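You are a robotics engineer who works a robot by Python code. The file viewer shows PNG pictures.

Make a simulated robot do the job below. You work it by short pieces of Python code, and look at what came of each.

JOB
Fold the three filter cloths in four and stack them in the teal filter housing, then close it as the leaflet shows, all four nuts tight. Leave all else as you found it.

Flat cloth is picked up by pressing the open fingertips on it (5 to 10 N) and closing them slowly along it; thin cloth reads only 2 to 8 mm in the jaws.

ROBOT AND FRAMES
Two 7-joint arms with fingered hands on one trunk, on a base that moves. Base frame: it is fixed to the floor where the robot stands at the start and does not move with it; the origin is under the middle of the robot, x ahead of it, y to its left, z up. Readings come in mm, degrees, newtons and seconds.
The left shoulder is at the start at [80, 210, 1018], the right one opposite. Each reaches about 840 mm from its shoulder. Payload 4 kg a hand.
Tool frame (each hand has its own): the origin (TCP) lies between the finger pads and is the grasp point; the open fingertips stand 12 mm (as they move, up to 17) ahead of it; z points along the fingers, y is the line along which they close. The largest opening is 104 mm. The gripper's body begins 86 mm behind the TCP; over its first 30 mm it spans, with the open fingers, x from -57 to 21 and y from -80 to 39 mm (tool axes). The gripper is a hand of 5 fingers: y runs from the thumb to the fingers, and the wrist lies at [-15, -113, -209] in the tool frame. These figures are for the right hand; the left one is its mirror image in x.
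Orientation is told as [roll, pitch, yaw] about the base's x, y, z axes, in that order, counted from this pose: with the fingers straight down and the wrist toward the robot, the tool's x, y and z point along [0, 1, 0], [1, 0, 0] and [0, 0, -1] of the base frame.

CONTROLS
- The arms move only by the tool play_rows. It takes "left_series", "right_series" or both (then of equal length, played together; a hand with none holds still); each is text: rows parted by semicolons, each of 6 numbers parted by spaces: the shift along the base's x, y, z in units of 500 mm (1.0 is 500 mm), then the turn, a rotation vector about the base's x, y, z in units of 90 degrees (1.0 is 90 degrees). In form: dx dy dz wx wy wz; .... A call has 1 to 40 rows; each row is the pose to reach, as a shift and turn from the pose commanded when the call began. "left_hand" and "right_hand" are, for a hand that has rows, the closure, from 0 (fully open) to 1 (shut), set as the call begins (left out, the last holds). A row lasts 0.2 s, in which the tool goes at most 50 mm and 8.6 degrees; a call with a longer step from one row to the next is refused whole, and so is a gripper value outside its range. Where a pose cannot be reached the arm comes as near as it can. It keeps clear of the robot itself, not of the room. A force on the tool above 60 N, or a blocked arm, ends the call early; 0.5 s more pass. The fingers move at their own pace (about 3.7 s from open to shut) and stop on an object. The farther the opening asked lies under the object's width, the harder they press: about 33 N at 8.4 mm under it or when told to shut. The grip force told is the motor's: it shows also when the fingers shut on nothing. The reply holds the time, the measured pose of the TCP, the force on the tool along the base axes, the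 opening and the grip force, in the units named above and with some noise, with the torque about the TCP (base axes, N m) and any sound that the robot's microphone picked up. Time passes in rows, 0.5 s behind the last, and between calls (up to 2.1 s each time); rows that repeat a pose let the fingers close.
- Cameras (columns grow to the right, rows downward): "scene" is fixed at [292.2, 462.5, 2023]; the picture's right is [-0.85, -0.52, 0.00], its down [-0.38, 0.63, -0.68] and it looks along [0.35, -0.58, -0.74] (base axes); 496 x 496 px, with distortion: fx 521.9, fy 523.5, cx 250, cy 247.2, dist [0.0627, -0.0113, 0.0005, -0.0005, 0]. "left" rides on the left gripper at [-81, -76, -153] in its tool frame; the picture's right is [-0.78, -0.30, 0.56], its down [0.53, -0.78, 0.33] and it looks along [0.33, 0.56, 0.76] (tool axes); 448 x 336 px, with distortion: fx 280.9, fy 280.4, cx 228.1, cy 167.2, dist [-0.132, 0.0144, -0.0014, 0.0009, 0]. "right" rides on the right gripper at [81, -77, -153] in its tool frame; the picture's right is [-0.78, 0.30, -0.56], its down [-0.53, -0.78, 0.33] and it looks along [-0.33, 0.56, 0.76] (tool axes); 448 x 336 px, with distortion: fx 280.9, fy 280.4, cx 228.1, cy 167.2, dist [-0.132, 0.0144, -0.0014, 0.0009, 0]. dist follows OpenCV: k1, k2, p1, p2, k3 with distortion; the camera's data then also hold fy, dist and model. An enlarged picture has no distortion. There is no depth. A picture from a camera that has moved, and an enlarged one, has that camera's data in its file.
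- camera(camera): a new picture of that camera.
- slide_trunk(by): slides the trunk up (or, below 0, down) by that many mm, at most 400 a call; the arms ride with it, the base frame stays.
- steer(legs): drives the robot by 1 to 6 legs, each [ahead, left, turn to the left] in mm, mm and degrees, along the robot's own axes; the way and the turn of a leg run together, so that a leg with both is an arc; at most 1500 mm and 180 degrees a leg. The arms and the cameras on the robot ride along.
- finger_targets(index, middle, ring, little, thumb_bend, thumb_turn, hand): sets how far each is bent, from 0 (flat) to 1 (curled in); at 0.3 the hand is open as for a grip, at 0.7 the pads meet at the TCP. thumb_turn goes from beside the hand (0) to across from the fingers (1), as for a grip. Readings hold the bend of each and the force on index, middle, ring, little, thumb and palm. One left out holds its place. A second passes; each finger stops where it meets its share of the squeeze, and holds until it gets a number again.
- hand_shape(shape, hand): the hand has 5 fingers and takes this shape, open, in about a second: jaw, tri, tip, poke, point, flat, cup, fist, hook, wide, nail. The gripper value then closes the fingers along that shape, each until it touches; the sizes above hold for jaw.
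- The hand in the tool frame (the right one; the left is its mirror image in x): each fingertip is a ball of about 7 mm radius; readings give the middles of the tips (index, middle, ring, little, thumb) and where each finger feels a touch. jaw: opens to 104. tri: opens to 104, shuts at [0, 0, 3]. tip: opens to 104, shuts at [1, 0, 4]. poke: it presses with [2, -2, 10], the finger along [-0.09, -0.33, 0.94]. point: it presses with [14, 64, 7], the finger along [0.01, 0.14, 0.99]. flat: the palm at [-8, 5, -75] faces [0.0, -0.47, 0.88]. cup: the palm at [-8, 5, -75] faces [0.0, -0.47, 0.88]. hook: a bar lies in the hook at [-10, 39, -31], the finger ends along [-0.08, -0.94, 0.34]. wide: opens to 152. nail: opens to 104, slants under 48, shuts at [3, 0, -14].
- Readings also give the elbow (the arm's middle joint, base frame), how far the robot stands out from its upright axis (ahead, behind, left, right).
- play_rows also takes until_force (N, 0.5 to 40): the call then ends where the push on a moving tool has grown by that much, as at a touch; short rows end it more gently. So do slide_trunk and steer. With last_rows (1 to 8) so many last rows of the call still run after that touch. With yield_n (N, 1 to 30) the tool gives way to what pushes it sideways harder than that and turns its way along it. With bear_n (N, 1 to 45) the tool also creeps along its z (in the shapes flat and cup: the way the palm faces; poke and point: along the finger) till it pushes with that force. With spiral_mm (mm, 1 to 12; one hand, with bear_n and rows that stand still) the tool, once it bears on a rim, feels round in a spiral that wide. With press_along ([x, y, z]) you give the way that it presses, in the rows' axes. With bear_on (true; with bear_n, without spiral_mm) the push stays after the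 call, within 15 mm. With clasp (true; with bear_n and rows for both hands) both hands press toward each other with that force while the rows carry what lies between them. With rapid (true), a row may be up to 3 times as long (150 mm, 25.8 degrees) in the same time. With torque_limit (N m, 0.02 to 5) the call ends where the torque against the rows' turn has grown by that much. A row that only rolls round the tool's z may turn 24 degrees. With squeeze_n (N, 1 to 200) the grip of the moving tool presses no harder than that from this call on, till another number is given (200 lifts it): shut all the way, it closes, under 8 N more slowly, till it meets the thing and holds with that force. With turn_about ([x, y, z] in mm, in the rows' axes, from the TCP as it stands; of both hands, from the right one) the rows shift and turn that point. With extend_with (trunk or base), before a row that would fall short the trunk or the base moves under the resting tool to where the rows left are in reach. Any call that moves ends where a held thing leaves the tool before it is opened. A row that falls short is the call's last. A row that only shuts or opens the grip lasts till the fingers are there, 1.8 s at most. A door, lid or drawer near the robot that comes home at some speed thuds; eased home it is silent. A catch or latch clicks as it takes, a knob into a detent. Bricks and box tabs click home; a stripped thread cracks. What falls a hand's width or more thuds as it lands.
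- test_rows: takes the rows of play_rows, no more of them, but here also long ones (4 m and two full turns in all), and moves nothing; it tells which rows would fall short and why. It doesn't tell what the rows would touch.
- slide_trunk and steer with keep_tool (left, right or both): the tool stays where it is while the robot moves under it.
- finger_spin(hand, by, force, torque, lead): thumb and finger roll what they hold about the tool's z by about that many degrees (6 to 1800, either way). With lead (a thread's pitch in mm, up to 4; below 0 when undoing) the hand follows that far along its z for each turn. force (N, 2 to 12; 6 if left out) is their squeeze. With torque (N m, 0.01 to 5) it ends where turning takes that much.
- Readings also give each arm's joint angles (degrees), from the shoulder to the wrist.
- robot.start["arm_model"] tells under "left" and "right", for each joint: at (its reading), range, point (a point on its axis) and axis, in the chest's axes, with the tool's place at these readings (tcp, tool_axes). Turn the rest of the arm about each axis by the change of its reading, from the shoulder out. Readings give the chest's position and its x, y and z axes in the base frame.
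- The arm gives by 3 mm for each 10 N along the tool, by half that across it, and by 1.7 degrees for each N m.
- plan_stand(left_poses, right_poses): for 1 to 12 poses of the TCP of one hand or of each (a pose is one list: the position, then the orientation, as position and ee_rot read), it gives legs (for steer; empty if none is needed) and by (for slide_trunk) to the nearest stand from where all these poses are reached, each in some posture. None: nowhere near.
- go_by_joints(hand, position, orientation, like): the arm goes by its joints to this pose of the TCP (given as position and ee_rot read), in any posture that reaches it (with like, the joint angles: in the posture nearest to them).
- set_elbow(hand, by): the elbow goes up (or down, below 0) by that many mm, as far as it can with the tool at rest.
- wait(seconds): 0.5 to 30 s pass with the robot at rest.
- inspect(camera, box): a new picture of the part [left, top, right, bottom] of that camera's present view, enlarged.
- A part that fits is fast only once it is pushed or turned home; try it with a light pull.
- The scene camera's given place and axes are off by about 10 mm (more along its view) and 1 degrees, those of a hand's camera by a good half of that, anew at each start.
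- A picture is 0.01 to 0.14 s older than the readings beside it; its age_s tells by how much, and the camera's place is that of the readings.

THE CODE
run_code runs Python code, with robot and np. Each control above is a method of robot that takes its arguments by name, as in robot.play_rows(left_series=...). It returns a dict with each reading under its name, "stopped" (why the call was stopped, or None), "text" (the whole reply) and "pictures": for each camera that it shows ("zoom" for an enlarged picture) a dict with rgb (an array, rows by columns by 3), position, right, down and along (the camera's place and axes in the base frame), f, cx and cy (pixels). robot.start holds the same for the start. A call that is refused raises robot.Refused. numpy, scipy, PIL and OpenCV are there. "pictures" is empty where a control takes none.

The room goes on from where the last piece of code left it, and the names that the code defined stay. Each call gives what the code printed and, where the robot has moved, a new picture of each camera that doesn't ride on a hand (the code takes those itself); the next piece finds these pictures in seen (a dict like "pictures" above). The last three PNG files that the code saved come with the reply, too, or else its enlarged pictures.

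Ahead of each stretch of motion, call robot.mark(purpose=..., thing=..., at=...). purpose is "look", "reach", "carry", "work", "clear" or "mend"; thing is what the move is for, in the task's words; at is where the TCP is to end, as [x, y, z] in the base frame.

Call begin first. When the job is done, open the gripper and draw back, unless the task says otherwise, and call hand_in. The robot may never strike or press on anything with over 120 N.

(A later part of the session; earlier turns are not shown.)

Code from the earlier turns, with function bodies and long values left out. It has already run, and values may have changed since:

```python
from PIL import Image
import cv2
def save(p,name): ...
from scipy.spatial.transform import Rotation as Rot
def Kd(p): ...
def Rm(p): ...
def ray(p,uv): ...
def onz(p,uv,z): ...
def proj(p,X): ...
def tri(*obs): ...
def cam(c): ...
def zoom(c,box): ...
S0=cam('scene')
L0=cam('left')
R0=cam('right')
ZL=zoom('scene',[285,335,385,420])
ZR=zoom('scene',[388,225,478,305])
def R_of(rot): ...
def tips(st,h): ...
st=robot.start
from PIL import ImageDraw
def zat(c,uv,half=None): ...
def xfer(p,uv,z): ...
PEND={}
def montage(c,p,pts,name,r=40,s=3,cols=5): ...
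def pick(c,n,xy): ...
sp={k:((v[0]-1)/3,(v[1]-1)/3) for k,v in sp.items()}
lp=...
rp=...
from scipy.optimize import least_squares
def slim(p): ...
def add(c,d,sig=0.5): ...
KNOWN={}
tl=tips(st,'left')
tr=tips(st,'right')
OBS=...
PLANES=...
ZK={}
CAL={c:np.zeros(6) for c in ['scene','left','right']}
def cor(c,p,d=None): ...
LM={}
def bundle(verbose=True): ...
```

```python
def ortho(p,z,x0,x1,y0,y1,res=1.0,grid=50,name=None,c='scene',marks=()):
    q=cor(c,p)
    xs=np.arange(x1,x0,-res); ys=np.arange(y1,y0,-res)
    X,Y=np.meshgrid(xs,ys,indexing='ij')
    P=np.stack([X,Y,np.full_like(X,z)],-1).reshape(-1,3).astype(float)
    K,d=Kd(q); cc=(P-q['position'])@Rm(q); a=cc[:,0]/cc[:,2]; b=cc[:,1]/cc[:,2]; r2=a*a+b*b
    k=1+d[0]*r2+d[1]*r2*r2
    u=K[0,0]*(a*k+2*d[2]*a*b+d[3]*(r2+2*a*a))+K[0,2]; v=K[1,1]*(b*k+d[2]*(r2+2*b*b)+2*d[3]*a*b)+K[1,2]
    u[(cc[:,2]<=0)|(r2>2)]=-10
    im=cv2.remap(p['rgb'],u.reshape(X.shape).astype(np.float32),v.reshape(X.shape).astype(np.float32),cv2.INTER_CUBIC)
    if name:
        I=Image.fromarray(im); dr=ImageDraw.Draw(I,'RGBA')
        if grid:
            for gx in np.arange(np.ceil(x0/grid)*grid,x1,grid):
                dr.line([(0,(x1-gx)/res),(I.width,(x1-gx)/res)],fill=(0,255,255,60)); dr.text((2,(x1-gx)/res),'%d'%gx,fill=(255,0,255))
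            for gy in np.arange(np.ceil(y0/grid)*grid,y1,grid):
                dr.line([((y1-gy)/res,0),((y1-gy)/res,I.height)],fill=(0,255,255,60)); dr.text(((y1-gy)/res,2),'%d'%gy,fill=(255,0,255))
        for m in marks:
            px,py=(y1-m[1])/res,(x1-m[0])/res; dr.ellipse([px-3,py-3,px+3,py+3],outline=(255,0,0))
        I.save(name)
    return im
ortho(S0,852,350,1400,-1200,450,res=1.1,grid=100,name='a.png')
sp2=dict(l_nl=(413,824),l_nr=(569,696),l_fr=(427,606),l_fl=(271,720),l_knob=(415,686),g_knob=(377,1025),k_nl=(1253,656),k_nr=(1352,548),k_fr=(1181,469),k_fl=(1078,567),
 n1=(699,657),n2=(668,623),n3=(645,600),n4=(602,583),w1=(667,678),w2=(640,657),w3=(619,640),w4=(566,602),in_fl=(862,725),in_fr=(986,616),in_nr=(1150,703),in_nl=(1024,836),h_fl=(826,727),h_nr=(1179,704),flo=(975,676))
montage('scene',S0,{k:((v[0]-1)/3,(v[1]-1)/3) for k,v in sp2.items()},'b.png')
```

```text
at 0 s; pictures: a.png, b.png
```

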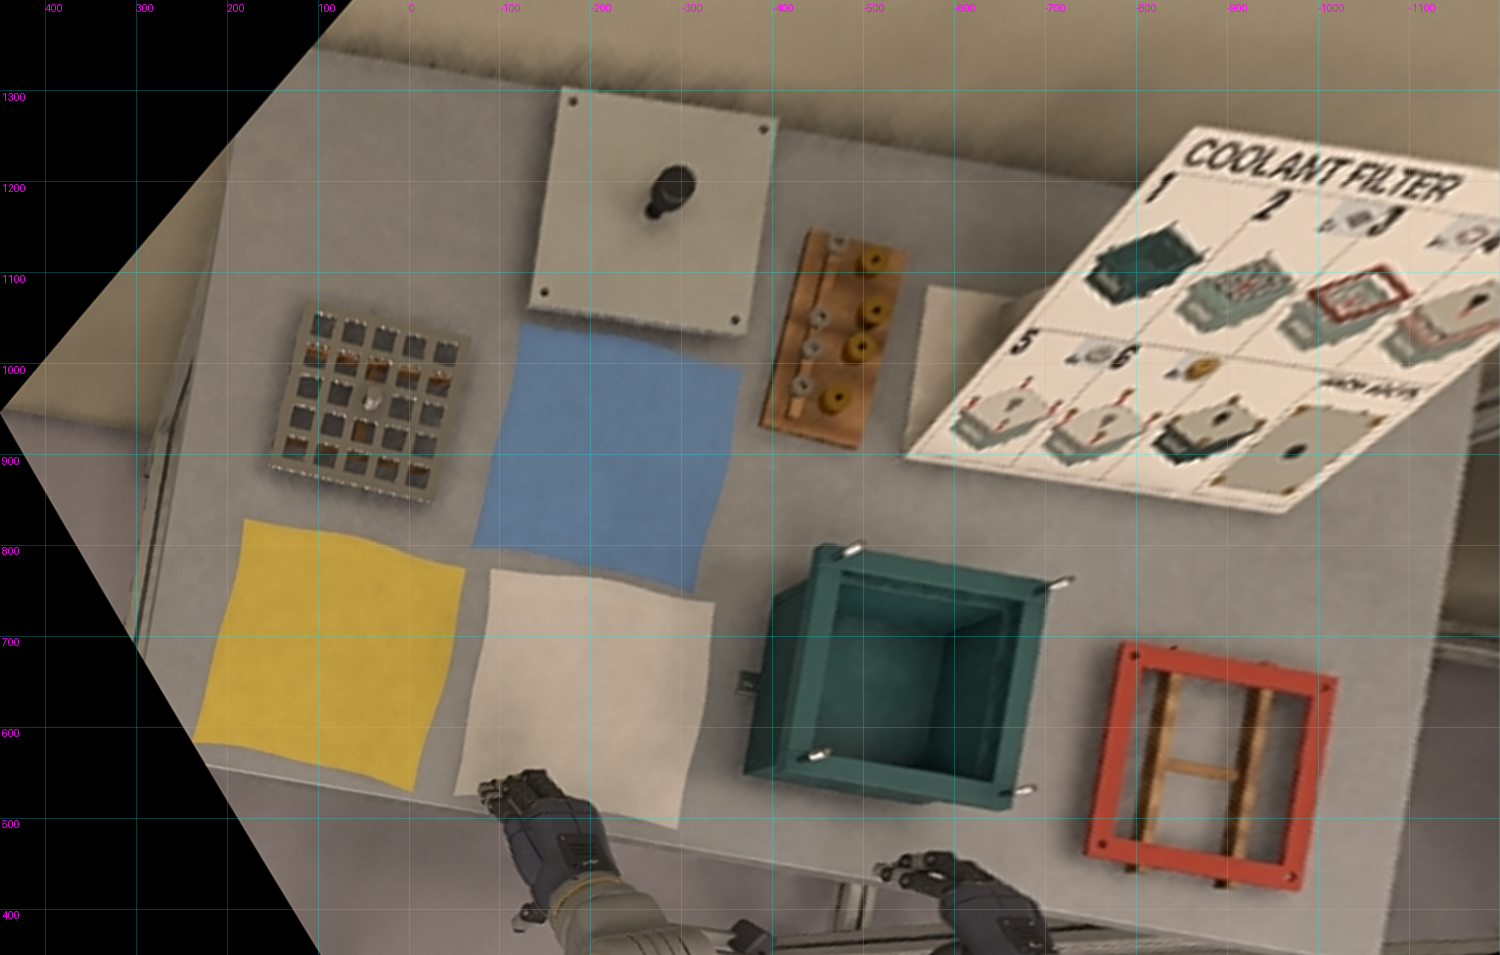

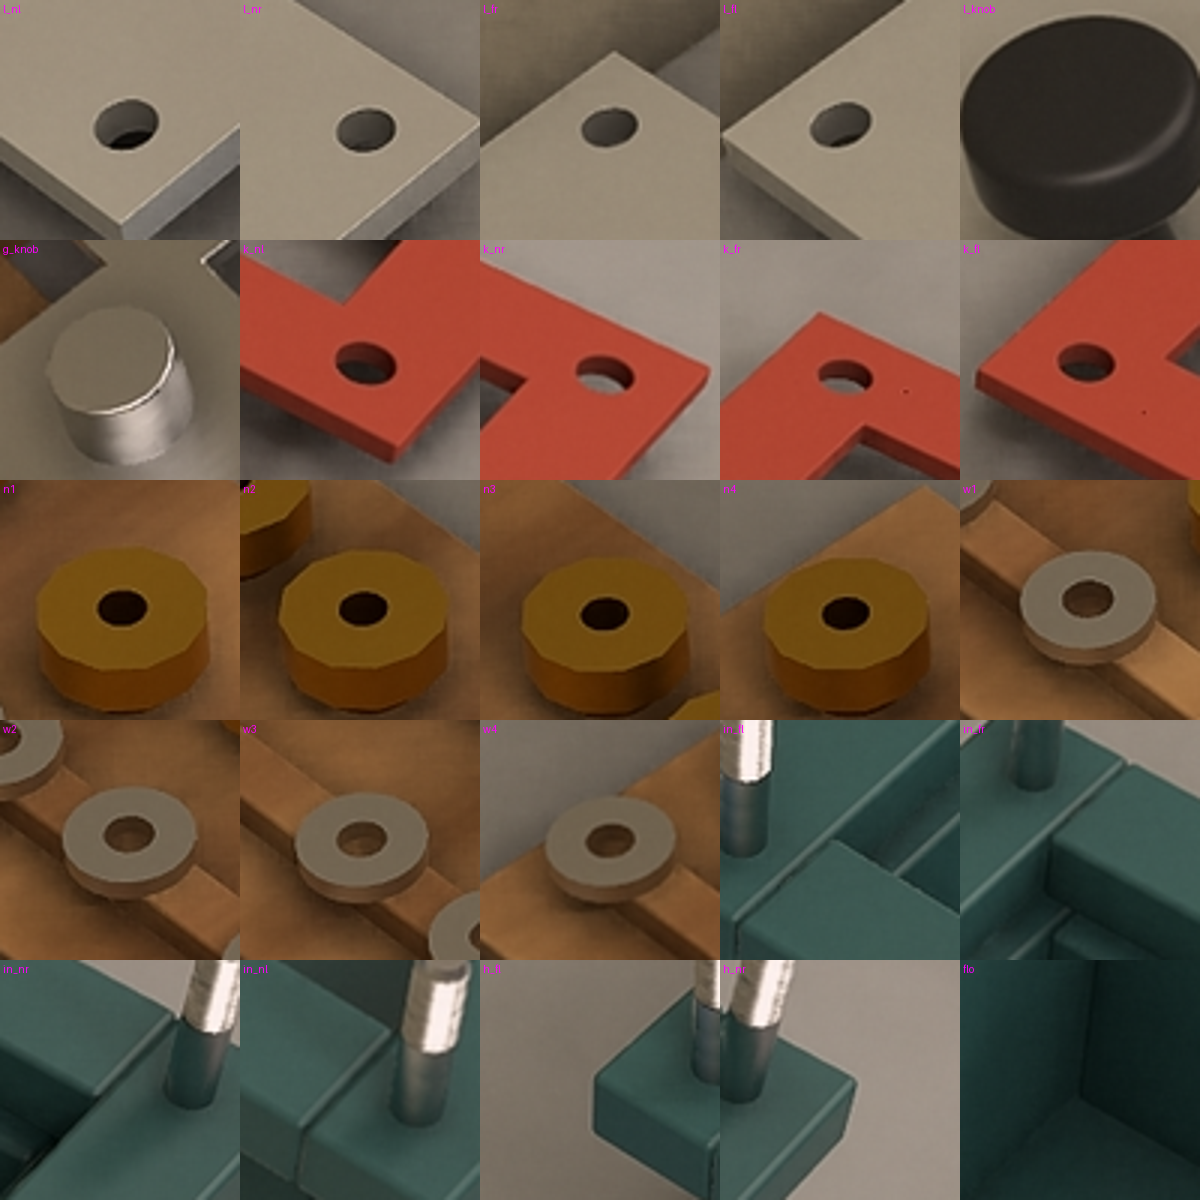

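```python
PK={}
for n,xy in dict(l_nl=(126,124),l_nr=(366,130),l_fr=(609,127),l_fl=(841,124),l_knob=(1083,100),g_knob=(111,360),k_nl=(366,363),k_nr=(605,374),k_fr=(845,376),k_fl=(1086,362),
 n1=(122,607),n2=(363,608),n3=(604,613),n4=(846,613),w1=(1088,598),w2=(129,834),w3=(361,839),w4=(610,841),in_fl=(835,840),in_fr=(1053,833),in_nr=(97,1097),h_fl=(594,1077),h_nr=(857,1081),flo=(1081,1097),in_fr2=(1054,927)).items():
    z,uv=pick('scene',n.rstrip('2') if n=='in_fr2' else n,xy); PK[n]=(slim(z),uv)
def at(n,z): return onz(cor('scene',PK[n][0]),PK[n][1],z)
S=[LM['s_'+k] for k in ['nl','nr','fr','fl']]
print('stud sides',[np.linalg.norm(S[i]-S[i-1]).round(1) for i in range(4)],'centre',np.mean(S,0), 'ang',np.degrees(np.arctan2(*(S[3]-S[0])[[1,0]])),np.degrees(np.arctan2(*(S[2]-S[1])[[1,0]])))
for pre in 'lk':
  for z in (860,870,880,890):
    Q=[at(pre+'_'+k,z) for k in ['nl','nr','fr','fl']]
    print(pre,z,[np.linalg.norm(Q[i]-Q[i-1]).round(1) for i in range(4)],np.mean(Q,0).round(1),np.degrees(np.arctan2(*(Q[3]+Q[2]-Q[1]-Q[0])[[1,0]])).round(2))
for n in ['in_fl','in_fr','in_nr','h_fl','h_nr']: print(n,at(n,941).round(1))
for z in (852,856,860): print('flo',at('flo',z).round(1))
for z in (915,920,925,930): print('ledge',at('in_fr2',z).round(1))
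for z in (880,885,890,895):print('gk',at('g_knob',z).round(1))
print(np.mean([LM['g_'+k] for k in ['nl','nr','fr','fl']],0))
for z in (910,920,930):print('lk',at('l_knob',z).round(1))
for n in ['n1','n2','n3','n4']: print(n,at(n,878).round(1))
for n in ['w1','w2','w3','w4']: print(n,at(n,870).round(1))
print(PK['n1'][0]['f'], np.linalg.norm(at('n1',878)-S0['position']))
```

```text
stud sides [np.float64(207.7), np.float64(207.1), np.float64(207.5), np.float64(207.5)] centre [ 627.85523505 -480.11110065  976.07816485] ang -9.709664614288593 -9.841851029677564
l 860 [np.float64(210.8), np.float64(210.1), np.float64(210.8), np.float64(210.2)] [1160.9 -263.5  860. ] -8.49
l 870 [np.float64(208.9), np.float64(208.3), np.float64(209.0), np.float64(208.3)] [1153.4 -257.2  870. ] -8.49
l 880 [np.float64(207.1), np.float64(206.5), np.float64(207.2), np.float64(206.5)] [1146.  -250.9  880. ] -8.49
l 890 [np.float64(205.3), np.float64(204.7), np.float64(205.4), np.float64(204.7)] [1138.5 -244.6  890. ] -8.49
k 860 [np.float64(209.7), np.float64(209.0), np.float64(209.6), np.float64(209.1)] [ 554.5 -873.4  860. ] -9.81
k 870 [np.float64(207.9), np.float64(207.2), np.float64(207.8), np.float64(207.3)] [ 552.2 -861.8  870. ] -9.81
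k 880 [np.float64(206.1), np.float64(205.4), np.float64(206.0), np.float64(205.4)] [ 550.  -850.3  880. ] -9.81
k 890 [np.float64(204.3), np.float64(203.6), np.float64(204.2), np.float64(203.6)] [ 547.8 -838.7  890. ] -9.81
in_fl [ 735.7 -403.1  941. ]
in_fr [ 704.  -589.9  941. ]
in_nr [ 519.8 -556.9  941. ]
h_fl [ 763.5 -384.5  941. ]
h_nr [ 492.4 -575.4  941. ]
flo [ 701.6 -589.4  852. ]
flo [ 700.2 -585.8  856. ]
flo [ 698.8 -582.2  860. ]
ledge [ 703.8 -595.2  915. ]
ledge [ 702.  -590.4  920. ]
ledge [ 700.1 -585.6  925. ]
ledge [ 698.3 -580.8  930. ]
gk [949.1  48.7 880. ]
gk [946.2  50.6 885. ]
gk [943.4  52.4 890. ]
gk [940.5  54.2 895. ]
[947.50329962  49.80111396 869.62806736]
lk [1151.6 -256.5  910. ]
lk [1143.9 -250.   920. ]
lk [1136.2 -243.5  930. ]
n1 [ 947.4 -450.8  878. ]
n2 [1001.6 -475.8  878. ]
n3 [1040.8 -491.5  878. ]
n4 [1094.8 -490.4  878. ]
w1 [ 964.2 -418.   870. ]
w2 [1005.  -429.8  870. ]
w3 [1038.3 -437.6  870. ]
w4 [1118.2 -456.3  870. ]
3123.7 1604.4677180800259
at 0 s; pictures: none, as the robot has not moved
```

```python
AM=robot.start['arm_model']
def fk(h,q):
    m=AM[h]; R=np.eye(3); t=np.zeros(3); pts=[]
    for i in range(7):
        a=np.array(m['axis'][i]);a=a/np.linalg.norm(a);p=np.array(m['point'][i])
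        pts.append(R@p+t)
        Ri=Rot.from_rotvec(a*np.radians(q[i]-m['at'][i])).as_matrix()
        t=R@(p-Ri@p)+t; R=R@Ri
    return R@np.array(m['tcp'])+t, R@np.array(m['tool_axes']).T, np.array(pts)
for h in ['left','right']:
    p,R,pts=fk(h,np.zeros(7)); print(h,p.round(),R.round(2),pts.round())
TH=-9.8
for nm,h,P in [('lid','right',[1148,-253,905]),('lid','left',[1148,-253,905]),('w4','right',[1118,-456,870]),('blue','right',[980,-340,860]),('gasket','right',[552,-861,870])]:
    r=robot.plan_stand(**{h+'_poses':[P+[0,0,TH]]}); print(nm,h,r['text'])
```

```text
left [  44.  195. -836.] [[-0.   0.8 -0.6]
 [ 1.  -0.  -0. ]
 [-0.  -0.6 -0.8]] [[  78.  212.   70.]
 [  78.  212.   -0.]
 [  78.  212.  -90.]
 [  59.  211. -300.]
 [  79.  211. -396.]
 [  79.  211. -600.]
 [  79.  211. -670.]]
right [  44. -195. -835.] [[-0.   0.8 -0.6]
 [ 1.  -0.  -0. ]
 [-0.  -0.6 -0.8]] [[  78. -208.   71.]
 [  78. -208.    1.]
 [  78. -208.  -89.]
 [  59. -209. -299.]
 [  79. -209. -395.]
 [  79. -209. -599.]
 [  79. -209. -669.]]
lid right legs: [[525.0, -75.0, 0.0]]
by: 0.0
lid left legs: [[450.0, -300.0, 0.0], [0.0, 0.0, -15.0]]
by: 0.0
w4 right legs: [[450.0, -225.0, 0.0]]
by: 0.0
blue right legs: [[375.0, 0.0, 0.0]]
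by: 0.0
gasket right legs: [[150.0, -225.0, 0.0]]
by: 0.0
at 0 s; pictures: scene
```

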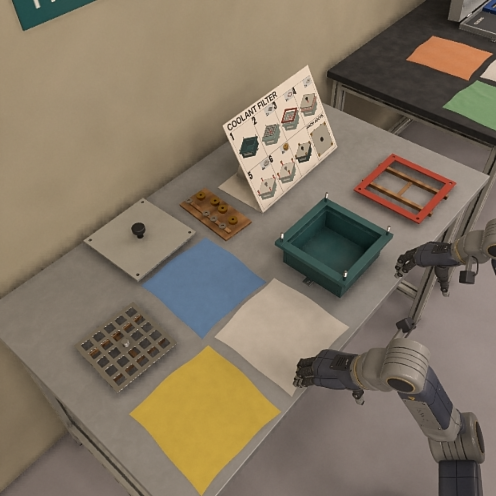

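```python
z1=zoom('left',[224,168,448,336]);save(z1,'a.png')
z2=zoom('scene',[330,330,496,496]);save(z2,'b.png')
z3=zoom('right',[180,200,360,336]);save(z3,'c.png')
for uv in [(745/2,668/2),(865/2,617/2),(895/2,630/2)]:
    print([onz(cor('left',L0),uv,z).round() for z in (150,250,350)])
for uv in [(605/2,515/2),(385/2,485/2),(570/2,490/2)]:
    print('foot',[onz(cor('left',L0),uv,z).round() for z in (0,40)])
print(proj(cor('scene',S0),[[0,0,1018],[80,210,1018],[0,0,300],[250,0,300],[300,0,1100],[0,0,850]]))
```

```text
[array([250.,  97., 150.]), array([260.,  78., 250.]), array([270.,  59., 350.])]
[array([ 249., -102.,  150.]), array([ 259., -102.,  250.]), array([ 269., -103.,  350.])]
[array([ 214., -131.,  150.]), array([ 228., -129.,  250.]), array([ 241., -126.,  350.])]
foot [array([603., 250.,   0.]), array([595., 238.,  40.])]
foot [array([933., 787.,   0.]), array([913., 757.,  40.])]
foot [array([687., 300.,   0.]), array([676., 286.,  40.])]
[[559.05249847 530.81865984]
 [475.61598055 633.10685072]
 [448.91393848 602.56313779]
 [361.05619837 544.98133064]
 [394.41499103 417.29936544]
 [522.74729778 554.16487547]]
at 0 s; pictures: a.png, b.png, c.png
```

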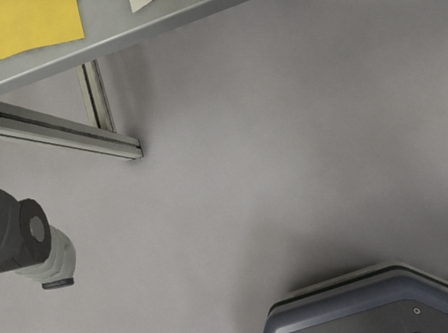

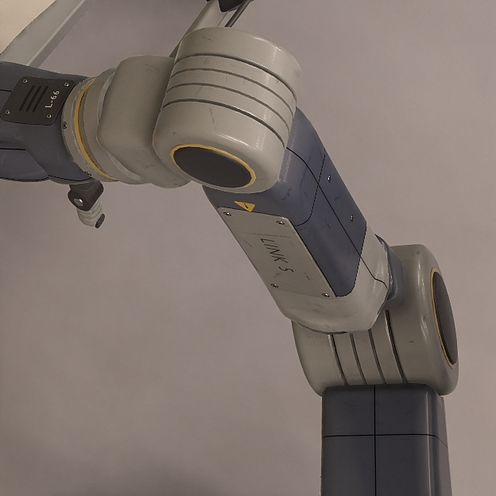

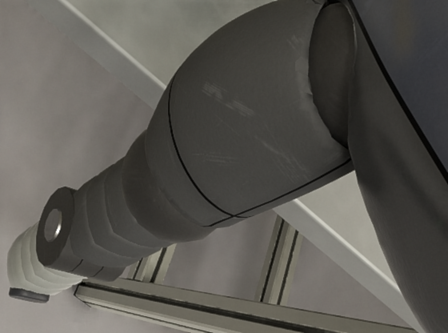

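```python
TH=-9.8
U=np.array([np.cos(np.radians(TH)),np.sin(np.radians(TH)),0]);V=np.array([-U[1],U[0],0]);Z=np.array([0,0,1.]);U0=513
def W(u,v,z): return (u+U0)*U+v*V+z*Z
def T(P): P=np.array(P,float); return np.array([P@U-U0,P@V,P[2]])
def RT(yaw=0,pitch=0,roll=0):
    # yaw in table frame; pitch>0 points the fingers forward (along tool y); roll about the closing axis
    return Rot.from_euler('z',TH+yaw,degrees=True).as_matrix()@Rot.from_euler('y',-pitch,degrees=True).as_matrix()@Rot.from_euler('x',roll,degrees=True).as_matrix()@R_of([0,0,0])
def eul(R): return Rot.from_matrix(R@R_of([0,0,0]).T).as_euler('xyz',degrees=True)
AX={h:np.array(AM[h]['axis'])/np.linalg.norm(AM[h]['axis'],axis=1)[:,None] for h in AM}
def rod(a,t):
    K=np.array([[0,-a[2],a[1]],[a[2],0,-a[0]],[-a[1],a[0],0]]);return np.eye(3)+np.sin(t)*K+(1-np.cos(t))*K@K
def fkj(h,q):
    m=AM[h]; R=np.eye(3); t=np.zeros(3); pts=[];ax=[]
    for i in range(7):
        a=AX[h][i];p=np.array(m['point'][i]);pts.append(R@p+t);ax.append(R@a)
        Ri=rod(a,np.radians(q[i]-m['at'][i])); t=R@(p-Ri@p)+t; R=R@Ri
    P=R@np.array(m['tcp'])+t; pts=np.array(pts);ax=np.array(ax)
    J=np.vstack([np.cross(ax,P-pts).T,ax.T*300])
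    return P,R@np.array(m['tool_axes']).T,pts,J
def ik(h,P,R,stand,q0=None,it=120,null=True):
    # stand=(u,v,heading in table frame,chest z)
    C=W(stand[0],stand[1],stand[3]);Rc=Rot.from_euler('z',TH+stand[2],degrees=True).as_matrix()
    Pc=Rc.T@(P-C);Rt=Rc.T@R
    rg=np.array(AM[h]['range']);mid=rg.mean(1);hw=(rg[:,1]-rg[:,0])/2
    s=1 if h=='left' else -1
    q=np.array(q0 if q0 is not None else [30,40,-30,80,30,-60,0],float)
    for k in range(it):
        p,r,pts,J=fkj(h,q)
        e=np.concatenate([Pc-p,Rot.from_matrix(Rt@r.T).as_rotvec()*300])
        Ji=J.T@np.linalg.inv(J@J.T+np.eye(6)*100)
        dq=np.degrees(Ji@e)
        if null and k<it-15:
            x=(q-mid)/hw; dq+=(np.eye(7)-np.linalg.pinv(J)@J)@(-12*x**5-2*x)
        dq*=min(1,15/np.abs(dq).max()); q=np.clip(q+dq,rg[:,0],rg[:,1])
    return q.round(),round(np.linalg.norm(e),1),round((hw-np.abs(q-mid)).min()),T(Rc@pts[3]+C).round()
for n in LM:
    if n[:2] in('w_','y_','b_','s_','g_'): print(n,T(LM[n]).round(1))
for stand in [(-350,60,0,1270),(-250,60,0,1270),(-250,60,0,1350)]:
    print(stand)
    for h,u,v,yaw,pit in [('left',240,305,-12,0),('right',240,105,12,0),('left',30,305,-12,30),('right',30,105,12,30),('left',240,20,-12,0),('right',240,-180,12,0),('left',30,20,-12,30),('right',30,-180,12,30),('right',187,-366,0,0),('right',80,305,80,0),('right',80,105,80,0)]:
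        print('  ',h,u,v,ik(h,W(u,v,865),RT(yaw,pit),stand))
```

```text
b_fl [535.5  58.2 853.2]
b_fr [ 526.6 -190.7  853.2]
b_nl [283.   69.5 853.2]
b_nr [ 274.8 -179.4  853.3]
g_fl [509.  297.6 869.6]
g_fr [499.6 113.3 869.6]
g_nl [324.9 307.2 869.6]
g_nr [315.3 123.2 869.6]
s_fl [ 291.3 -262.4  976.1]
s_fr [ 291.2 -470.   976.1]
s_nl [  83.6 -262.8  976.1]
s_nr [  83.7 -469.8  976.1]
w_fl [263.7  44.7 853.4]
w_fr [ 268.6 -204.6  853.2]
w_nl [ 11.6  42.4 853.3]
w_nr [  16.2 -206.6  853.1]
y_fl [272.  320.6 853.2]
y_fr [259.5  71.5 853.1]
y_nl [ 19.9 336.2 853.2]
y_nr [  7.4  87.1 853. ]
(-350, 60, 0, 1270)
   left 240 305 (array([ 18.,  28., -12.,  74.,  17., -66., -20.]), np.float64(0.0), 49, array([-156.,  313.,  995.]))
   right 240 105 (array([-19.,  37., -17.,  61.,  -4., -62.,  24.]), np.float64(0.0), 53, array([-113., -100., 1020.]))
   left 30 305 (array([  9., -31.,  16., 110.,  73., -38., -76.]), np.float64(0.0), 35, array([-438.,  238., 1021.]))
   right 30 105 (array([ 42., -46., -53.,  99., -58.,  -4.,  21.]), np.float64(0.0), 20, array([-449.,   -8., 1072.]))
   left 240 20 (array([-19.,  37., -17.,  61.,  -4., -62.,  24.]), np.float64(0.0), 53, array([-113.,  224., 1019.]))
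   right 240 -180 (array([ 18.,  28., -12.,  74.,  17., -66., -19.]), np.float64(0.0), 49, array([-157., -190.,  996.]))
   left 30 20 (array([ 42., -46., -52.,  99., -56.,  -5.,  20.]), np.float64(0.0), 20, array([-449.,  134., 1070.]))
   right 30 -180 (array([  9., -31.,  16., 110.,  73., -37., -76.]), np.float64(0.0), 35, array([-439., -116., 1023.]))
   right 187 -366 (array([ 35.,  28.,  -1.,  72.,  21., -70., -35.]), np.float64(0.0), 45, array([-169., -221.,  998.]))
   right 80 305 (array([-30.,  45., -32.,  52.,  40., -59., -30.]), np.float64(0.0), 50, array([ -92.,  -58., 1047.]))
   right 80 105 (array([ 11.,  26., -46.,  83.,  45., -75., -45.]), np.float64(0.0), 40, array([-156., -185.,  996.]))
(-250, 60, 0, 1270)
   left 240 305 (array([ 18.,  10.,  -5.,  97.,  16., -73., -25.]), np.float64(0.0), 42, array([-143.,  282.,  971.]))
   right 240 105 (array([-20.,  21., -21.,  84., -10., -71.,  30.]), np.float64(0.0), 44, array([ -83., -124.,  985.]))
   left 30 305 (array([ 34., -44.,  17., 114.,  87., -58., -99.]), np.float64(0.0), 22, array([-354.,  142., 1069.]))
   right 30 105 (array([ 25., -58., -42., 103.,  20.,  13., -56.]), np.float64(0.0), 8, array([-416.,  -49., 1125.]))
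   left 240 20 (array([-20.,  21., -20.,  84., -10., -71.,  30.]), np.float64(0.0), 44, array([-83., 247., 983.]))
   right 240 -180 (array([ 17.,   9.,  -5.,  97.,  16., -72., -24.]), np.float64(0.0), 43, array([-144., -159.,  971.]))
   left 30 20 (array([ 25., -58., -42., 103.,  20.,  12., -55.]), np.float64(0.0), 8, array([-416.,  173., 1125.]))
   right 30 -180 (array([ 34., -45.,  16., 114.,  87., -58., -99.]), np.float64(0.0), 21, array([-355.,  -18., 1071.]))
   right 187 -366 (array([ 36.,  14.,   9.,  91.,  24., -79., -44.]), np.float64(0.0), 36, array([-125., -178.,  975.]))
   right 80 305 (array([-28.,  35., -43.,  72.,  31., -62., -13.]), np.float64(0.0), 53, array([ -25.,  -87., 1015.]))
   right 80 105 (array([  0.,   5., -32., 102.,  30., -81., -46.]), np.float64(0.0), 34, array([-164., -159.,  970.]))
(-250, 60, 0, 1350)
   left 240 305 (array([ 16.,   6.,  -3.,  85.,  18., -58., -30.]), np.float64(0.0), 57, array([-160.,  276., 1049.]))
   right 240 105 (array([-20.,  19., -21.,  71., -13., -57.,  34.]), np.float64(0.0), 58, array([ -96., -129., 1060.]))
   left 30 305 (array([  36.,  -38.,   15.,   96.,   91.,  -58., -113.]), np.float64(0.0), 28, array([-329.,  149., 1125.]))
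   right 30 105 (array([ 22., -46., -41.,  86.,  22.,  21., -48.]), np.float64(0.0), 20, array([-386.,  -74., 1153.]))
   left 240 20 (array([-20.,  18., -21.,  72., -13., -57.,  34.]), np.float64(0.0), 58, array([ -97.,  253., 1059.]))
   right 240 -180 (array([ 16.,   6.,  -3.,  85.,  18., -58., -30.]), np.float64(0.0), 57, array([-160., -153., 1050.]))
   left 30 20 (array([ 22., -46., -41.,  86.,  22.,  21., -48.]), np.float64(0.0), 20, array([-387.,  198., 1153.]))
   right 30 -180 (array([  37.,  -38.,   14.,   96.,   91.,  -58., -113.]), np.float64(0.0), 28, array([-330.,  -25., 1126.]))
   right 187 -366 (array([ 33.,  11.,  12.,  79.,  26., -65., -52.]), np.float64(0.0), 50, array([-136., -166., 1053.]))
   right 80 305 (array([-32.,  31., -39.,  59.,  31., -49., -20.]), np.float64(0.0), 57, array([ -45.,  -85., 1085.]))
   right 80 105 (array([ -4.,   1., -26.,  90.,  30., -68., -56.]), np.float64(0.0), 47, array([-185., -158., 1050.]))
at 0 s; pictures: none, as the robot has not moved
```

```python
from scipy.interpolate import PchipInterpolator, CubicSpline
ST=dict(robot.start); CMD={}
HS=('left','right')
def pos(h): return np.array(ST[h+'_position'],float)
def ori(h): return R_of(ST[h+'_ee_rot'])
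def sync(*hs):
    for h in hs or HS: CMD[h]=(pos(h),ori(h))
sync()
def tang(R):
    M=Rot.from_euler('z',-TH,degrees=True).as_matrix()@R@R_of([0,0,0]).T
    e=Rot.from_matrix(M).as_euler('xyz',degrees=True); return np.array([e[2],-e[1],e[0]])
def show(*hs):
    for h in hs or HS:
        print(h,'T',T(pos(h)).round(1),'ypr',tang(ori(h)).round(1),'F',ST[h+'_force'],'w',ST[h+'_gripper_width'],'g',ST[h+'_grasp_force'],'ff',ST[h+'_finger forces'],'q',np.round(ST[h+'_joint angles']).astype(int).tolist(),'elb',T(ST[h+'_elbow']).round())
LOG=[]
def upd(r):
    global LAST
    LAST=r; ST.update({k:v for k,v in r.items() if k!='pictures'}); LOG.append({k:v for k,v in r.items() if k!='pictures'})
    known=('left_','right_','time_s','trunk travel','robot x','stands out','chest ')
    ex=[l for l in r['text'].split('\n') if l.strip() and not l.startswith(known)]
    if r.get('stopped') or ex: print('>>',r.get('stopped'),ex)
    return r
def base(): 
    x,y,hd=ST['robot x, y, heading']; return T([x,y,0])[:2].round(1),round(hd-TH,1),ST['chest position'][2]
def leg_to(u,v,hd=0):
    x,y,h0=ST['robot x, y, heading']; d=W(u,v,0)[:2]-[x,y]; th=np.radians(TH+hd-h0)
    a=np.radians(h0)+th/2; k=1 if abs(th)<1e-6 else (th/2)/np.sin(th/2)
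    return [round(float(k*(d[0]*np.cos(a)+d[1]*np.sin(a))),1),round(float(k*(-d[0]*np.sin(a)+d[1]*np.cos(a))),1),round(float(np.degrees(th)),1)]
def drive(u,v,hd=0,**k):
    upd(robot.steer(legs=[leg_to(u,v,hd)],**k)); sync(); print('base',base())
def curve(h,wps):
    P0,R0_=CMD[h]; Ps=[P0]+[np.array(w[0],float) for w in wps]; Rs=[R0_]
    for w in wps: Rs.append(Rs[-1] if w[1] is None else w[1])
    rv=[Rot.from_matrix(R@R0_.T).as_rotvec(degrees=True) for R in Rs]
    return np.hstack([np.array([[(P-P0)@U,(P-P0)@V,(P-P0)[2]] for P in Ps]),np.array(rv)])
def plan(paths,vmax=42,wmax=7.5,ease=True,hold=0,n=None):
    C={h:curve(h,w) for h,w in paths.items()}
    m=max(len(c) for c in C.values()); assert all(len(c)==m for c in C.values())
    seg=np.max([np.maximum(np.linalg.norm(np.diff(c[:,:3],axis=0),axis=1)/vmax,np.linalg.norm(np.diff(c[:,3:],axis=0),axis=1)/wmax) for c in C.values()],axis=0)+1e-3
    s=np.concatenate([[0],np.cumsum(seg)]); F={h:(PchipInterpolator(s,c) if m>2 else (lambda t,c=c:c[0]+np.outer(t/s[-1],c[1]-c[0]))) for h,c in C.items()}
    N=n or max(1,int(np.ceil(s[-1]+(1.5 if ease else 0))))
    while True:
        w=np.ones(N)
        if ease and N>=3:
            w[0]=w[-1]=.4
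            if N>=6: w[1]=w[-2]=.8
        t=np.cumsum(w)/w.sum()*s[-1]; out={h:F[h](t) for h in C}; ok=True
        for o in out.values():
            d=np.diff(np.vstack([np.zeros(6),o]),axis=0)
            if np.linalg.norm(d[:,:3],axis=1).max()>49 or np.linalg.norm(d[:,3:],axis=1).max()>8.4: ok=False
        if ok: break
        N+=1
    res={}
    for h,o in out.items():
        o=np.vstack([o]+[o[-1:]]*hold); xyz=o[:,0:1]*U+o[:,1:2]*V+o[:,2:3]*Z
        res[h]=np.hstack([xyz,o[:,3:]])
    return res
def txt(o): return '; '.join(' '.join('%.5f'%x for x in np.concatenate([r[:3]/500,r[3:]/90])) for r in o)
def test(paths,**k):
    res=plan(paths,**k); r=robot.test_rows(**{h+'_series':txt(o) for h,o in res.items()}); print(len(list(res.values())[0]),'rows:',r['text'])
def play(res,grip=None,quiet=False,**kw):
    a={h+'_series':txt(o) for h,o in res.items()}
    if grip is not None:
        for h in res:
            g=grip.get(h) if isinstance(grip,dict) else grip
            if g is not None: a[h+'_hand']=float(g)
    r=upd(robot.play_rows(**a,**kw))
    for h,o in res.items():
        P,R=CMD[h]; CMD[h]=(P+o[-1,:3],Rot.from_rotvec(o[-1,3:],degrees=True).as_matrix()@R)
        if r.get('stopped') or any(k in kw for k in('bear_n','yield_n','until_force','turn_about','torque_limit')):
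            f=np.array(ST[h+'_force']); CMD[h]=(pos(h)-0.3*f[2]*Z*(f[2]>2),ori(h) if (r.get('stopped') or 'yield_n' in kw or 'torque_limit' in kw) else CMD[h][1])
    if not quiet: show(*res)
    return r
def move(paths,grip=None,vmax=42,wmax=7.5,ease=True,hold=0,n=None,**kw):
    return play(plan(paths,vmax,wmax,ease,hold,n),grip,**kw)
def still(hs,n,grip=None,**kw): return play({h:np.zeros((n,6)) for h in hs},grip,**kw)
def mark(p,t,at): robot.mark(purpose=p,thing=t,at=[round(float(x),1) for x in at])
mark('reach','yellow filter cloth',pos('left')+[170,0,250])
upd(robot.slide_trunk(by=250)); sync()
drive(-350,70,0); show()
print(ST['stands out'])
```

```text
base (array([-353.2,   61.6]), -0.1, 1266.9)
left T [  76.    45.7 1301.1] ypr [-0.1 -0.1  0.2] F [0.2, -0.9, -1.2] w 103.6 g 0.0 ff [0.1, 0.1, 0.0, 0.0, 0.0, 0.0] q [-68, 90, 29, 89, -75, -115, -10] elb [-168.   -4. 1248.]
right T [  13.7 -347.  1235.5] ypr [-0.4 -0.2  0.1] F [-0.2, -2.0, 0.8] w 103.6 g 0.0 ff [0.0, 0.0, 0.1, 0.0, 0.1, 0.0] q [80, 77, -30, 106, 79, -115, 11] elb [-233. -429. 1184.]
[500.0, 270.0, 290.0, 560.0]
at 6 s; pictures: scene
```

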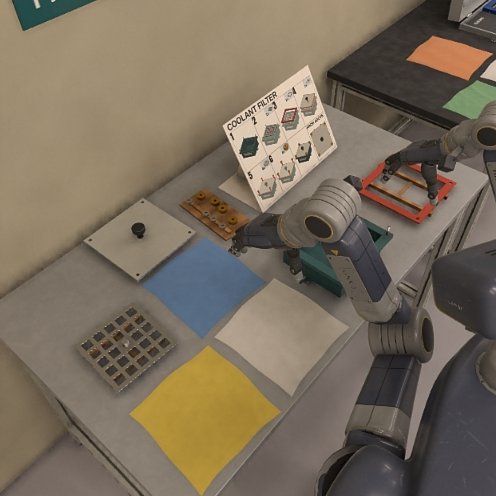

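```python
L1=cam('left');R1=cam('right')
def side(ps,name,s=2):
    ims=[Image.fromarray(p['rgb']).resize((int(p['rgb'].shape[1]*s),int(p['rgb'].shape[0]*s)),Image.LANCZOS) for p in ps]
    M=Image.new('RGB',(sum(i.width for i in ims),max(i.height for i in ims)));x=0
    for i in ims: M.paste(i,(x,0));x+=i.width
    M.save(name)
side([L1,R1],'a.png')
for k in ['nl','nr','fr','fl']: LM['l_'+k]=at('l_'+k,877); LM['k_'+k]=at('k_'+k,871)
for i in '1234': LM['n'+i]=at('n'+i,878); LM['w'+i]=at('w'+i,870)
LM['g_knob']=at('g_knob',884)
def vis(c,p,names):
    q=cor(c,p); out={}
    for n in names:
        d=(LM[n]-q['position'])@Rm(q)
        if d[2]<=0 or np.hypot(d[0],d[1])/d[2]>1.3: continue
        uv=proj(q,LM[n])[0]
        if 4<uv[0]<p['rgb'].shape[1]-4 and 4<uv[1]<p['rgb'].shape[0]-4: out[n]=uv
    return out
names=[n for n in LM if n not in KNOWN and not n.startswith('lf')]
vl=vis('left',L1,names);vr=vis('right',R1,names);print(list(vl),list(vr))
montage('left',L1,vl,'b.png',r=30,s=3,cols=7);montage('right',R1,vr,'c.png',r=30,s=3,cols=7)
```

```text
['b_fl', 'b_fr', 'b_nl', 'b_nr', 'g_fl', 'g_fr', 'g_nl', 'g_nr', 's_fl', 'w_fl', 'w_fr', 'w_nl', 'y_fl', 'y_fr', 'y_nr', 'l_nl', 'l_nr', 'l_fr', 'l_fl', 'n1', 'w1', 'n2', 'w2', 'n3', 'w3', 'w4', 'g_knob'] ['b_fr', 'b_nr', 'h_nl', 's_fl', 's_fr', 's_nl', 's_nr', 'w_fr', 'w_nr', 'k_nl', 'l_nr', 'k_nr', 'k_fr', 'k_fl', 'n1', 'w1', 'n2', 'w2', 'n3', 'w3', 'n4', 'w4']
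at 6 s; pictures: a.png, b.png, c.png
```

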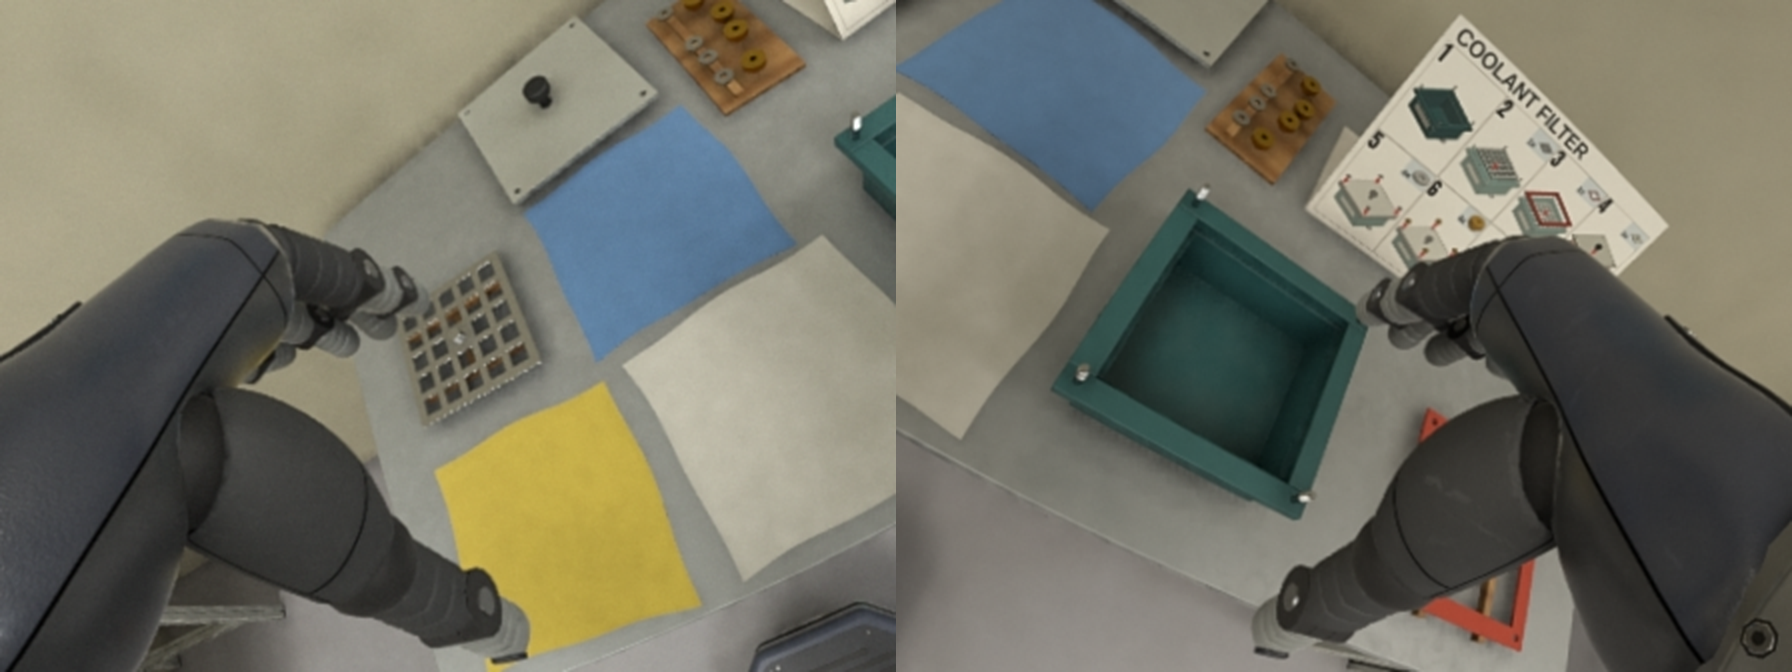

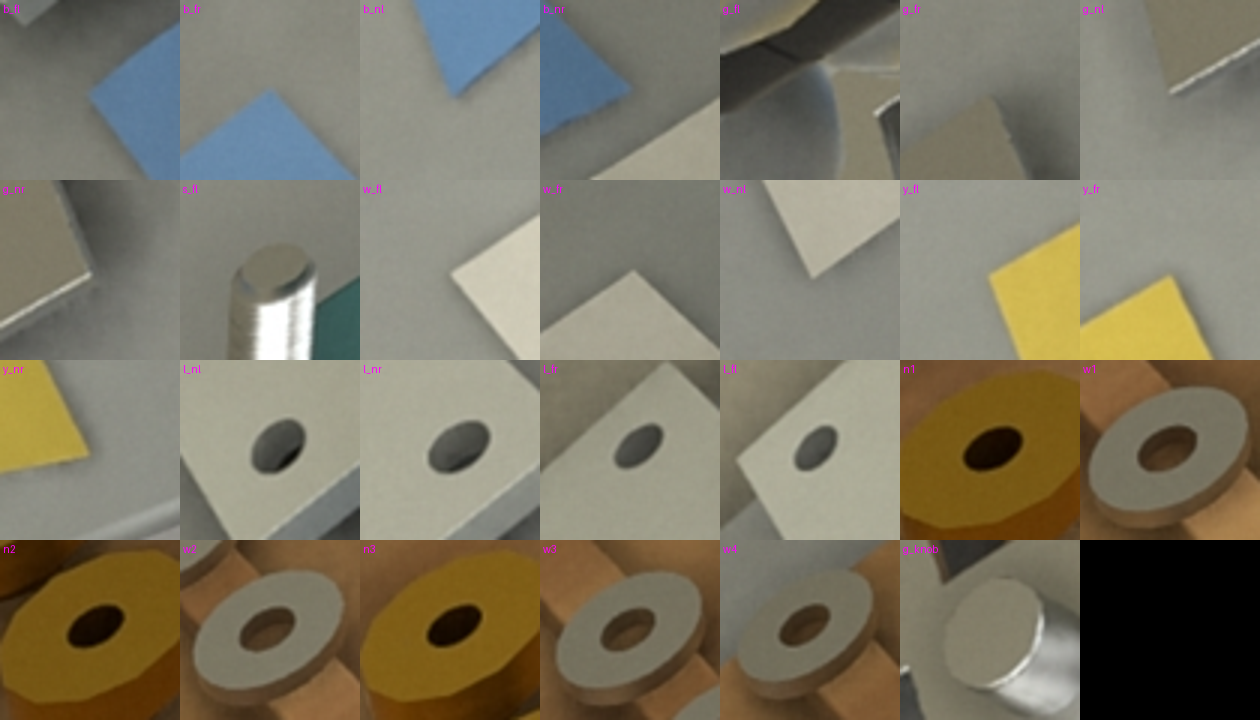

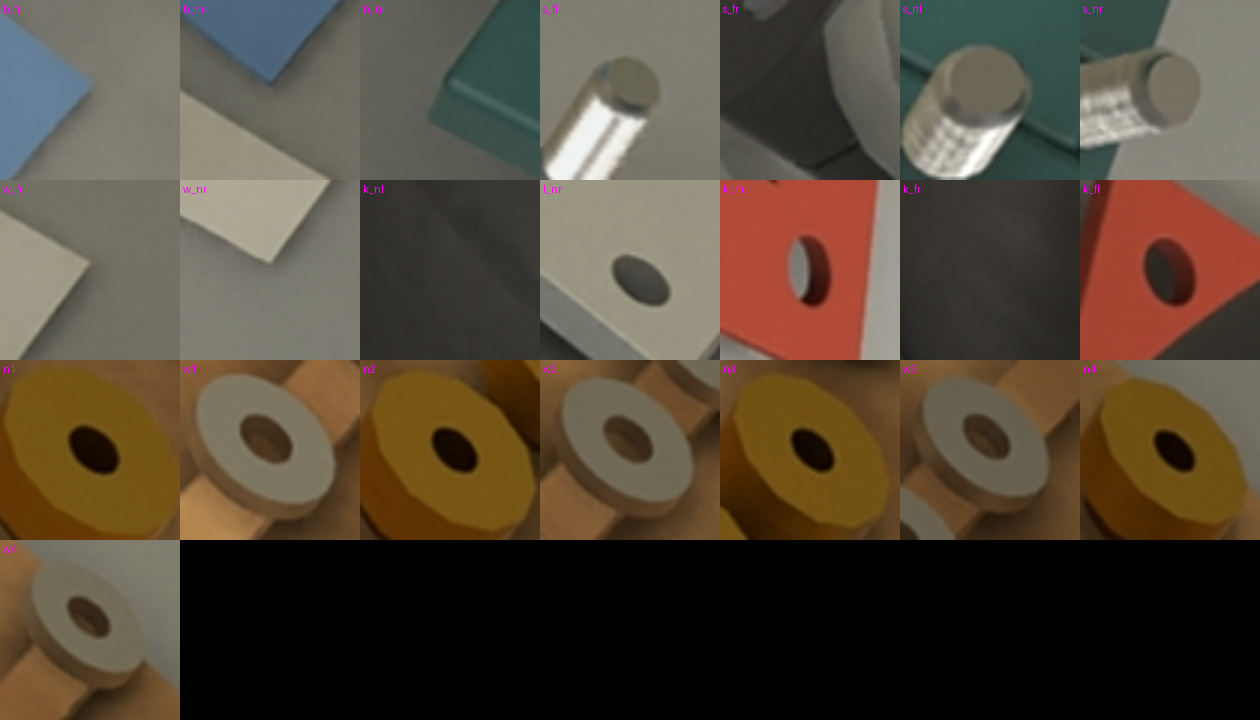

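```python
add('left',dict(b_fl=(89,96),b_fr=(270,88),b_nl=(455,95),b_nr=(632,89),g_fr=(991,95),g_nl=(1170,93),g_nr=(91,273),s_fl=(276,265),w_fl=(449,274),w_fr=(634,269),w_nl=(813,278),y_fl=(989,276),y_fr=(1172,275),y_nr=(90,454),
 l_nl=(278,446),l_nr=(459,447),l_fr=(639,446),l_fl=(816,448),n1=(993,449),w1=(1167,449),n2=(95,626),w2=(267,629),n3=(454,626),w3=(628,630),w4=(804,625),g_knob=(993,632)))
add('right',dict(b_fr=(93,86),b_nr=(271,81),s_fl=(632,81),s_nl=(987,79),s_nr=(1174,90),w_fr=(91,262),w_nr=(271,262),l_nr=(641,280),k_nr=(810,271),k_fl=(1169,271),n1=(94,449),w1=(266,439),n2=(455,450),w2=(628,440),n3=(813,450),w3=(987,437),n4=(1174,451),w4=(88,617)))
for n in PK:
    if n in LM: OBS.append(('scene',PK[n][0],PK[n][1],n,0.5))
PLANES.update(lid=['l_nl','l_nr','l_fr','l_fl'],gask=['k_nl','k_nr','k_fr','k_fl'],nut=['n1','n2','n3','n4'],wash=['w1','w2','w3','w4'])
bundle()
for n in LM: print(n,T(LM[n]).round(1),end='; ')
def cmask(im,col):
    h=cv2.cvtColor(im,cv2.COLOR_RGB2HSV).astype(int)
    if col=='y': return (h[...,0]>15)&(h[...,0]<35)&(h[...,1]>110)
    if col=='b': return (h[...,0]>95)&(h[...,0]<115)&(h[...,1]>45)
def tortho(p,c,z,u0,u1,v0,v1,res=.5,name=None,grid=20,marks=(),ret=False):
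    q=cor(c,p)
    us=np.arange(u1,u0,-res); vs=np.arange(v1,v0,-res)
    A,B=np.meshgrid(us,vs,indexing='ij')
    P=((A.reshape(-1,1)+U0)*U+B.reshape(-1,1)*V+z*Z)
    K,d=Kd(q); cc=(P-q['position'])@Rm(q); a=cc[:,0]/cc[:,2]; b=cc[:,1]/cc[:,2]; r2=a*a+b*b
    k=1+d[0]*r2+d[1]*r2*r2
    u=K[0,0]*(a*k+2*d[2]*a*b+d[3]*(r2+2*a*a))+K[0,2]; v=K[1,1]*(b*k+d[2]*(r2+2*b*b)+2*d[3]*a*b)+K[1,2]
    u[(cc[:,2]<=0)|(r2>2)]=-10
    im=cv2.remap(p['rgb'],u.reshape(A.shape).astype(np.float32),v.reshape(A.shape).astype(np.float32),cv2.INTER_CUBIC)
    I=Image.fromarray(im); dr=ImageDraw.Draw(I,'RGBA')
    if grid:
        for g in np.arange(np.ceil(u0/grid)*grid,u1,grid):
            dr.line([(0,(u1-g)/res),(I.width,(u1-g)/res)],fill=(0,255,255,45)); dr.text((2,(u1-g)/res-5),'%d'%g,fill=(255,0,255))
        for g in np.arange(np.ceil(v0/grid)*grid,v1,grid):
            dr.line([((v1-g)/res,0),((v1-g)/res,I.height)],fill=(0,255,255,45)); dr.text(((v1-g)/res-8,2),'%d'%g,fill=(255,0,255))
    for m in marks:
        px,py=(v1-m[1])/res,(u1-m[0])/res; dr.ellipse([px-3,py-3,px+3,py+3],outline=(255,0,0))
    if name: I.save(name)
    return im if ret else I
def zbox(c,Ps,m=4):
    p=cam(c); uv=proj(cor(c,p),Ps); H,Wd=p['rgb'].shape[:2]
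    lo=np.maximum(uv.min(0)-m,0); hi=np.minimum(uv.max(0)+m,[Wd,H]); return zoom(c,[lo[0],lo[1],hi[0],hi[1]])
def top(u0,u1,v0,v1,name,z=854,c='scene',res=.4,**k):
    p=zbox(c,[W(a,b,z) for a in(u0,u1) for b in(v0,v1)]); tortho(p,c,z,u0,u1,v0,v1,res,name,**k); return p
top(-10,300,50,360,'a.png',z=853)
print()
test({'left':[(W(200,270,1050),RT(-10)),(W(235,300,900),RT(-12))],'right':[(W(180,20,1080),RT(10)),(W(228,92,900),RT(12))]})
```

```text
scene [-6.99  3.64  1.29 -1.16 -0.88  0.71] [3.43 2.52 2.83 0.11 0.16 0.13]
left [ 5.49 -2.82  5.5  -0.25  0.27  0.18] [1.88 1.24 1.69 0.14 0.15 0.11]
right [ 2.5  -2.52 -2.3   0.26  0.43 -0.3 ] [1.23 1.42 1.99 0.14 0.14 0.12]
{'cloth': np.float64(852.9), 'stud': np.float64(976.2), 'grid': np.float64(868.9), 'lid': np.float64(873.7), 'gask': np.float64(870.5), 'nut': np.float64(876.9), 'wash': np.float64(871.8)} [1.8 1.9 2.  2.1 3.3 2.1 2.1] 9.641506838152832
[('scene', 'tL', array([-0.7, -0.9])), ('right', 'tR', array([ 0.1, -1. ])), ('left', 'iL', array([1.2, 0.9])), ('right', 'iR', array([-1. ,  1.1]))]
b_fl [535.4  60.  852.9]; b_fr [ 527.6 -189.5  852.8]; b_nl [282.9  70.5 852.7]; b_nr [ 275.5 -178.6  853. ]; g_fl [509.1 299.4 868.9]; g_fr [499.7 115.  869. ]; g_nl [324.8 308.7 868.9]; g_nr [315.4 124.4 868.9]; h_nl [  70.6 -249.1  940.8]; iL [ -28.8   57.1 1048.3]; iR [ -24.4 -329.1  983.4]; lf_bl [ 430.7 -344.6  900. ]; lf_br [ 469.  -796.9  857.9]; s_fl [ 292.  -261.7  976.2]; s_fr [ 292.3 -469.5  976.2]; s_nl [  84.  -262.3  976.2]; s_nr [  84.4 -470.3  976.1]; tL [-146.2   42.7 1049.5]; tR [-139.5 -354.4  983.9]; w_fl [263.7  46.  853.1]; w_fr [ 269.2 -203.8  852.9]; w_nl [ 11.4  43.1 853.1]; w_nr [  16.5 -206.4  852.7]; y_fl [271.5 322.1 852.8]; y_fr [259.4  72.6 852.8]; y_nl [ 19.2 337.4 852.9]; y_nr [  7.4  87.9 852.6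]; l_nl [557.9  47.8 873.7]; k_nl [  74.9 -651.9  870.5]; l_nr [ 563.1 -160.1  873.7]; k_nr [  75.3 -859.8  870.5]; l_fr [ 771.5 -155.   873.7]; k_fr [ 283.4 -859.3  870.5]; l_fl [766.1  53.1 873.7]; k_fl [ 282.9 -651.3  870.5]; n1 [ 498.8 -282.5  876.9]; w1 [ 507.7 -245.3  871.8]; n2 [ 556.7 -298.   877. ]; w2 [ 550.  -250.1  871.8]; n3 [ 598.1 -306.7  876.9]; w3 [ 584.2 -252.   871.8]; n4 [ 651.2 -296.3  877. ]; w4 [ 666.2 -256.7  871.8]; g_knob [412.2 211.9 882.4]; 
17 rows: every row is in reach
left fingertips at the last pose, as now bent (base frame): [[838.0, 143.0, 898.0], [845.0, 158.0, 897.0], [853.0, 174.0, 901.0], [855.0, 189.0, 920.0], [732.0, 192.0, 899.0]]
right fingertips at the last pose, as now bent (base frame): [[802.0, -26.0, 898.0], [804.0, -43.0, 897.0], [804.0, -60.0, 901.0], [803.0, -75.0, 920.0], [685.0, -36.0, 899.0]]
at 6 s; pictures: scene, a.png
```

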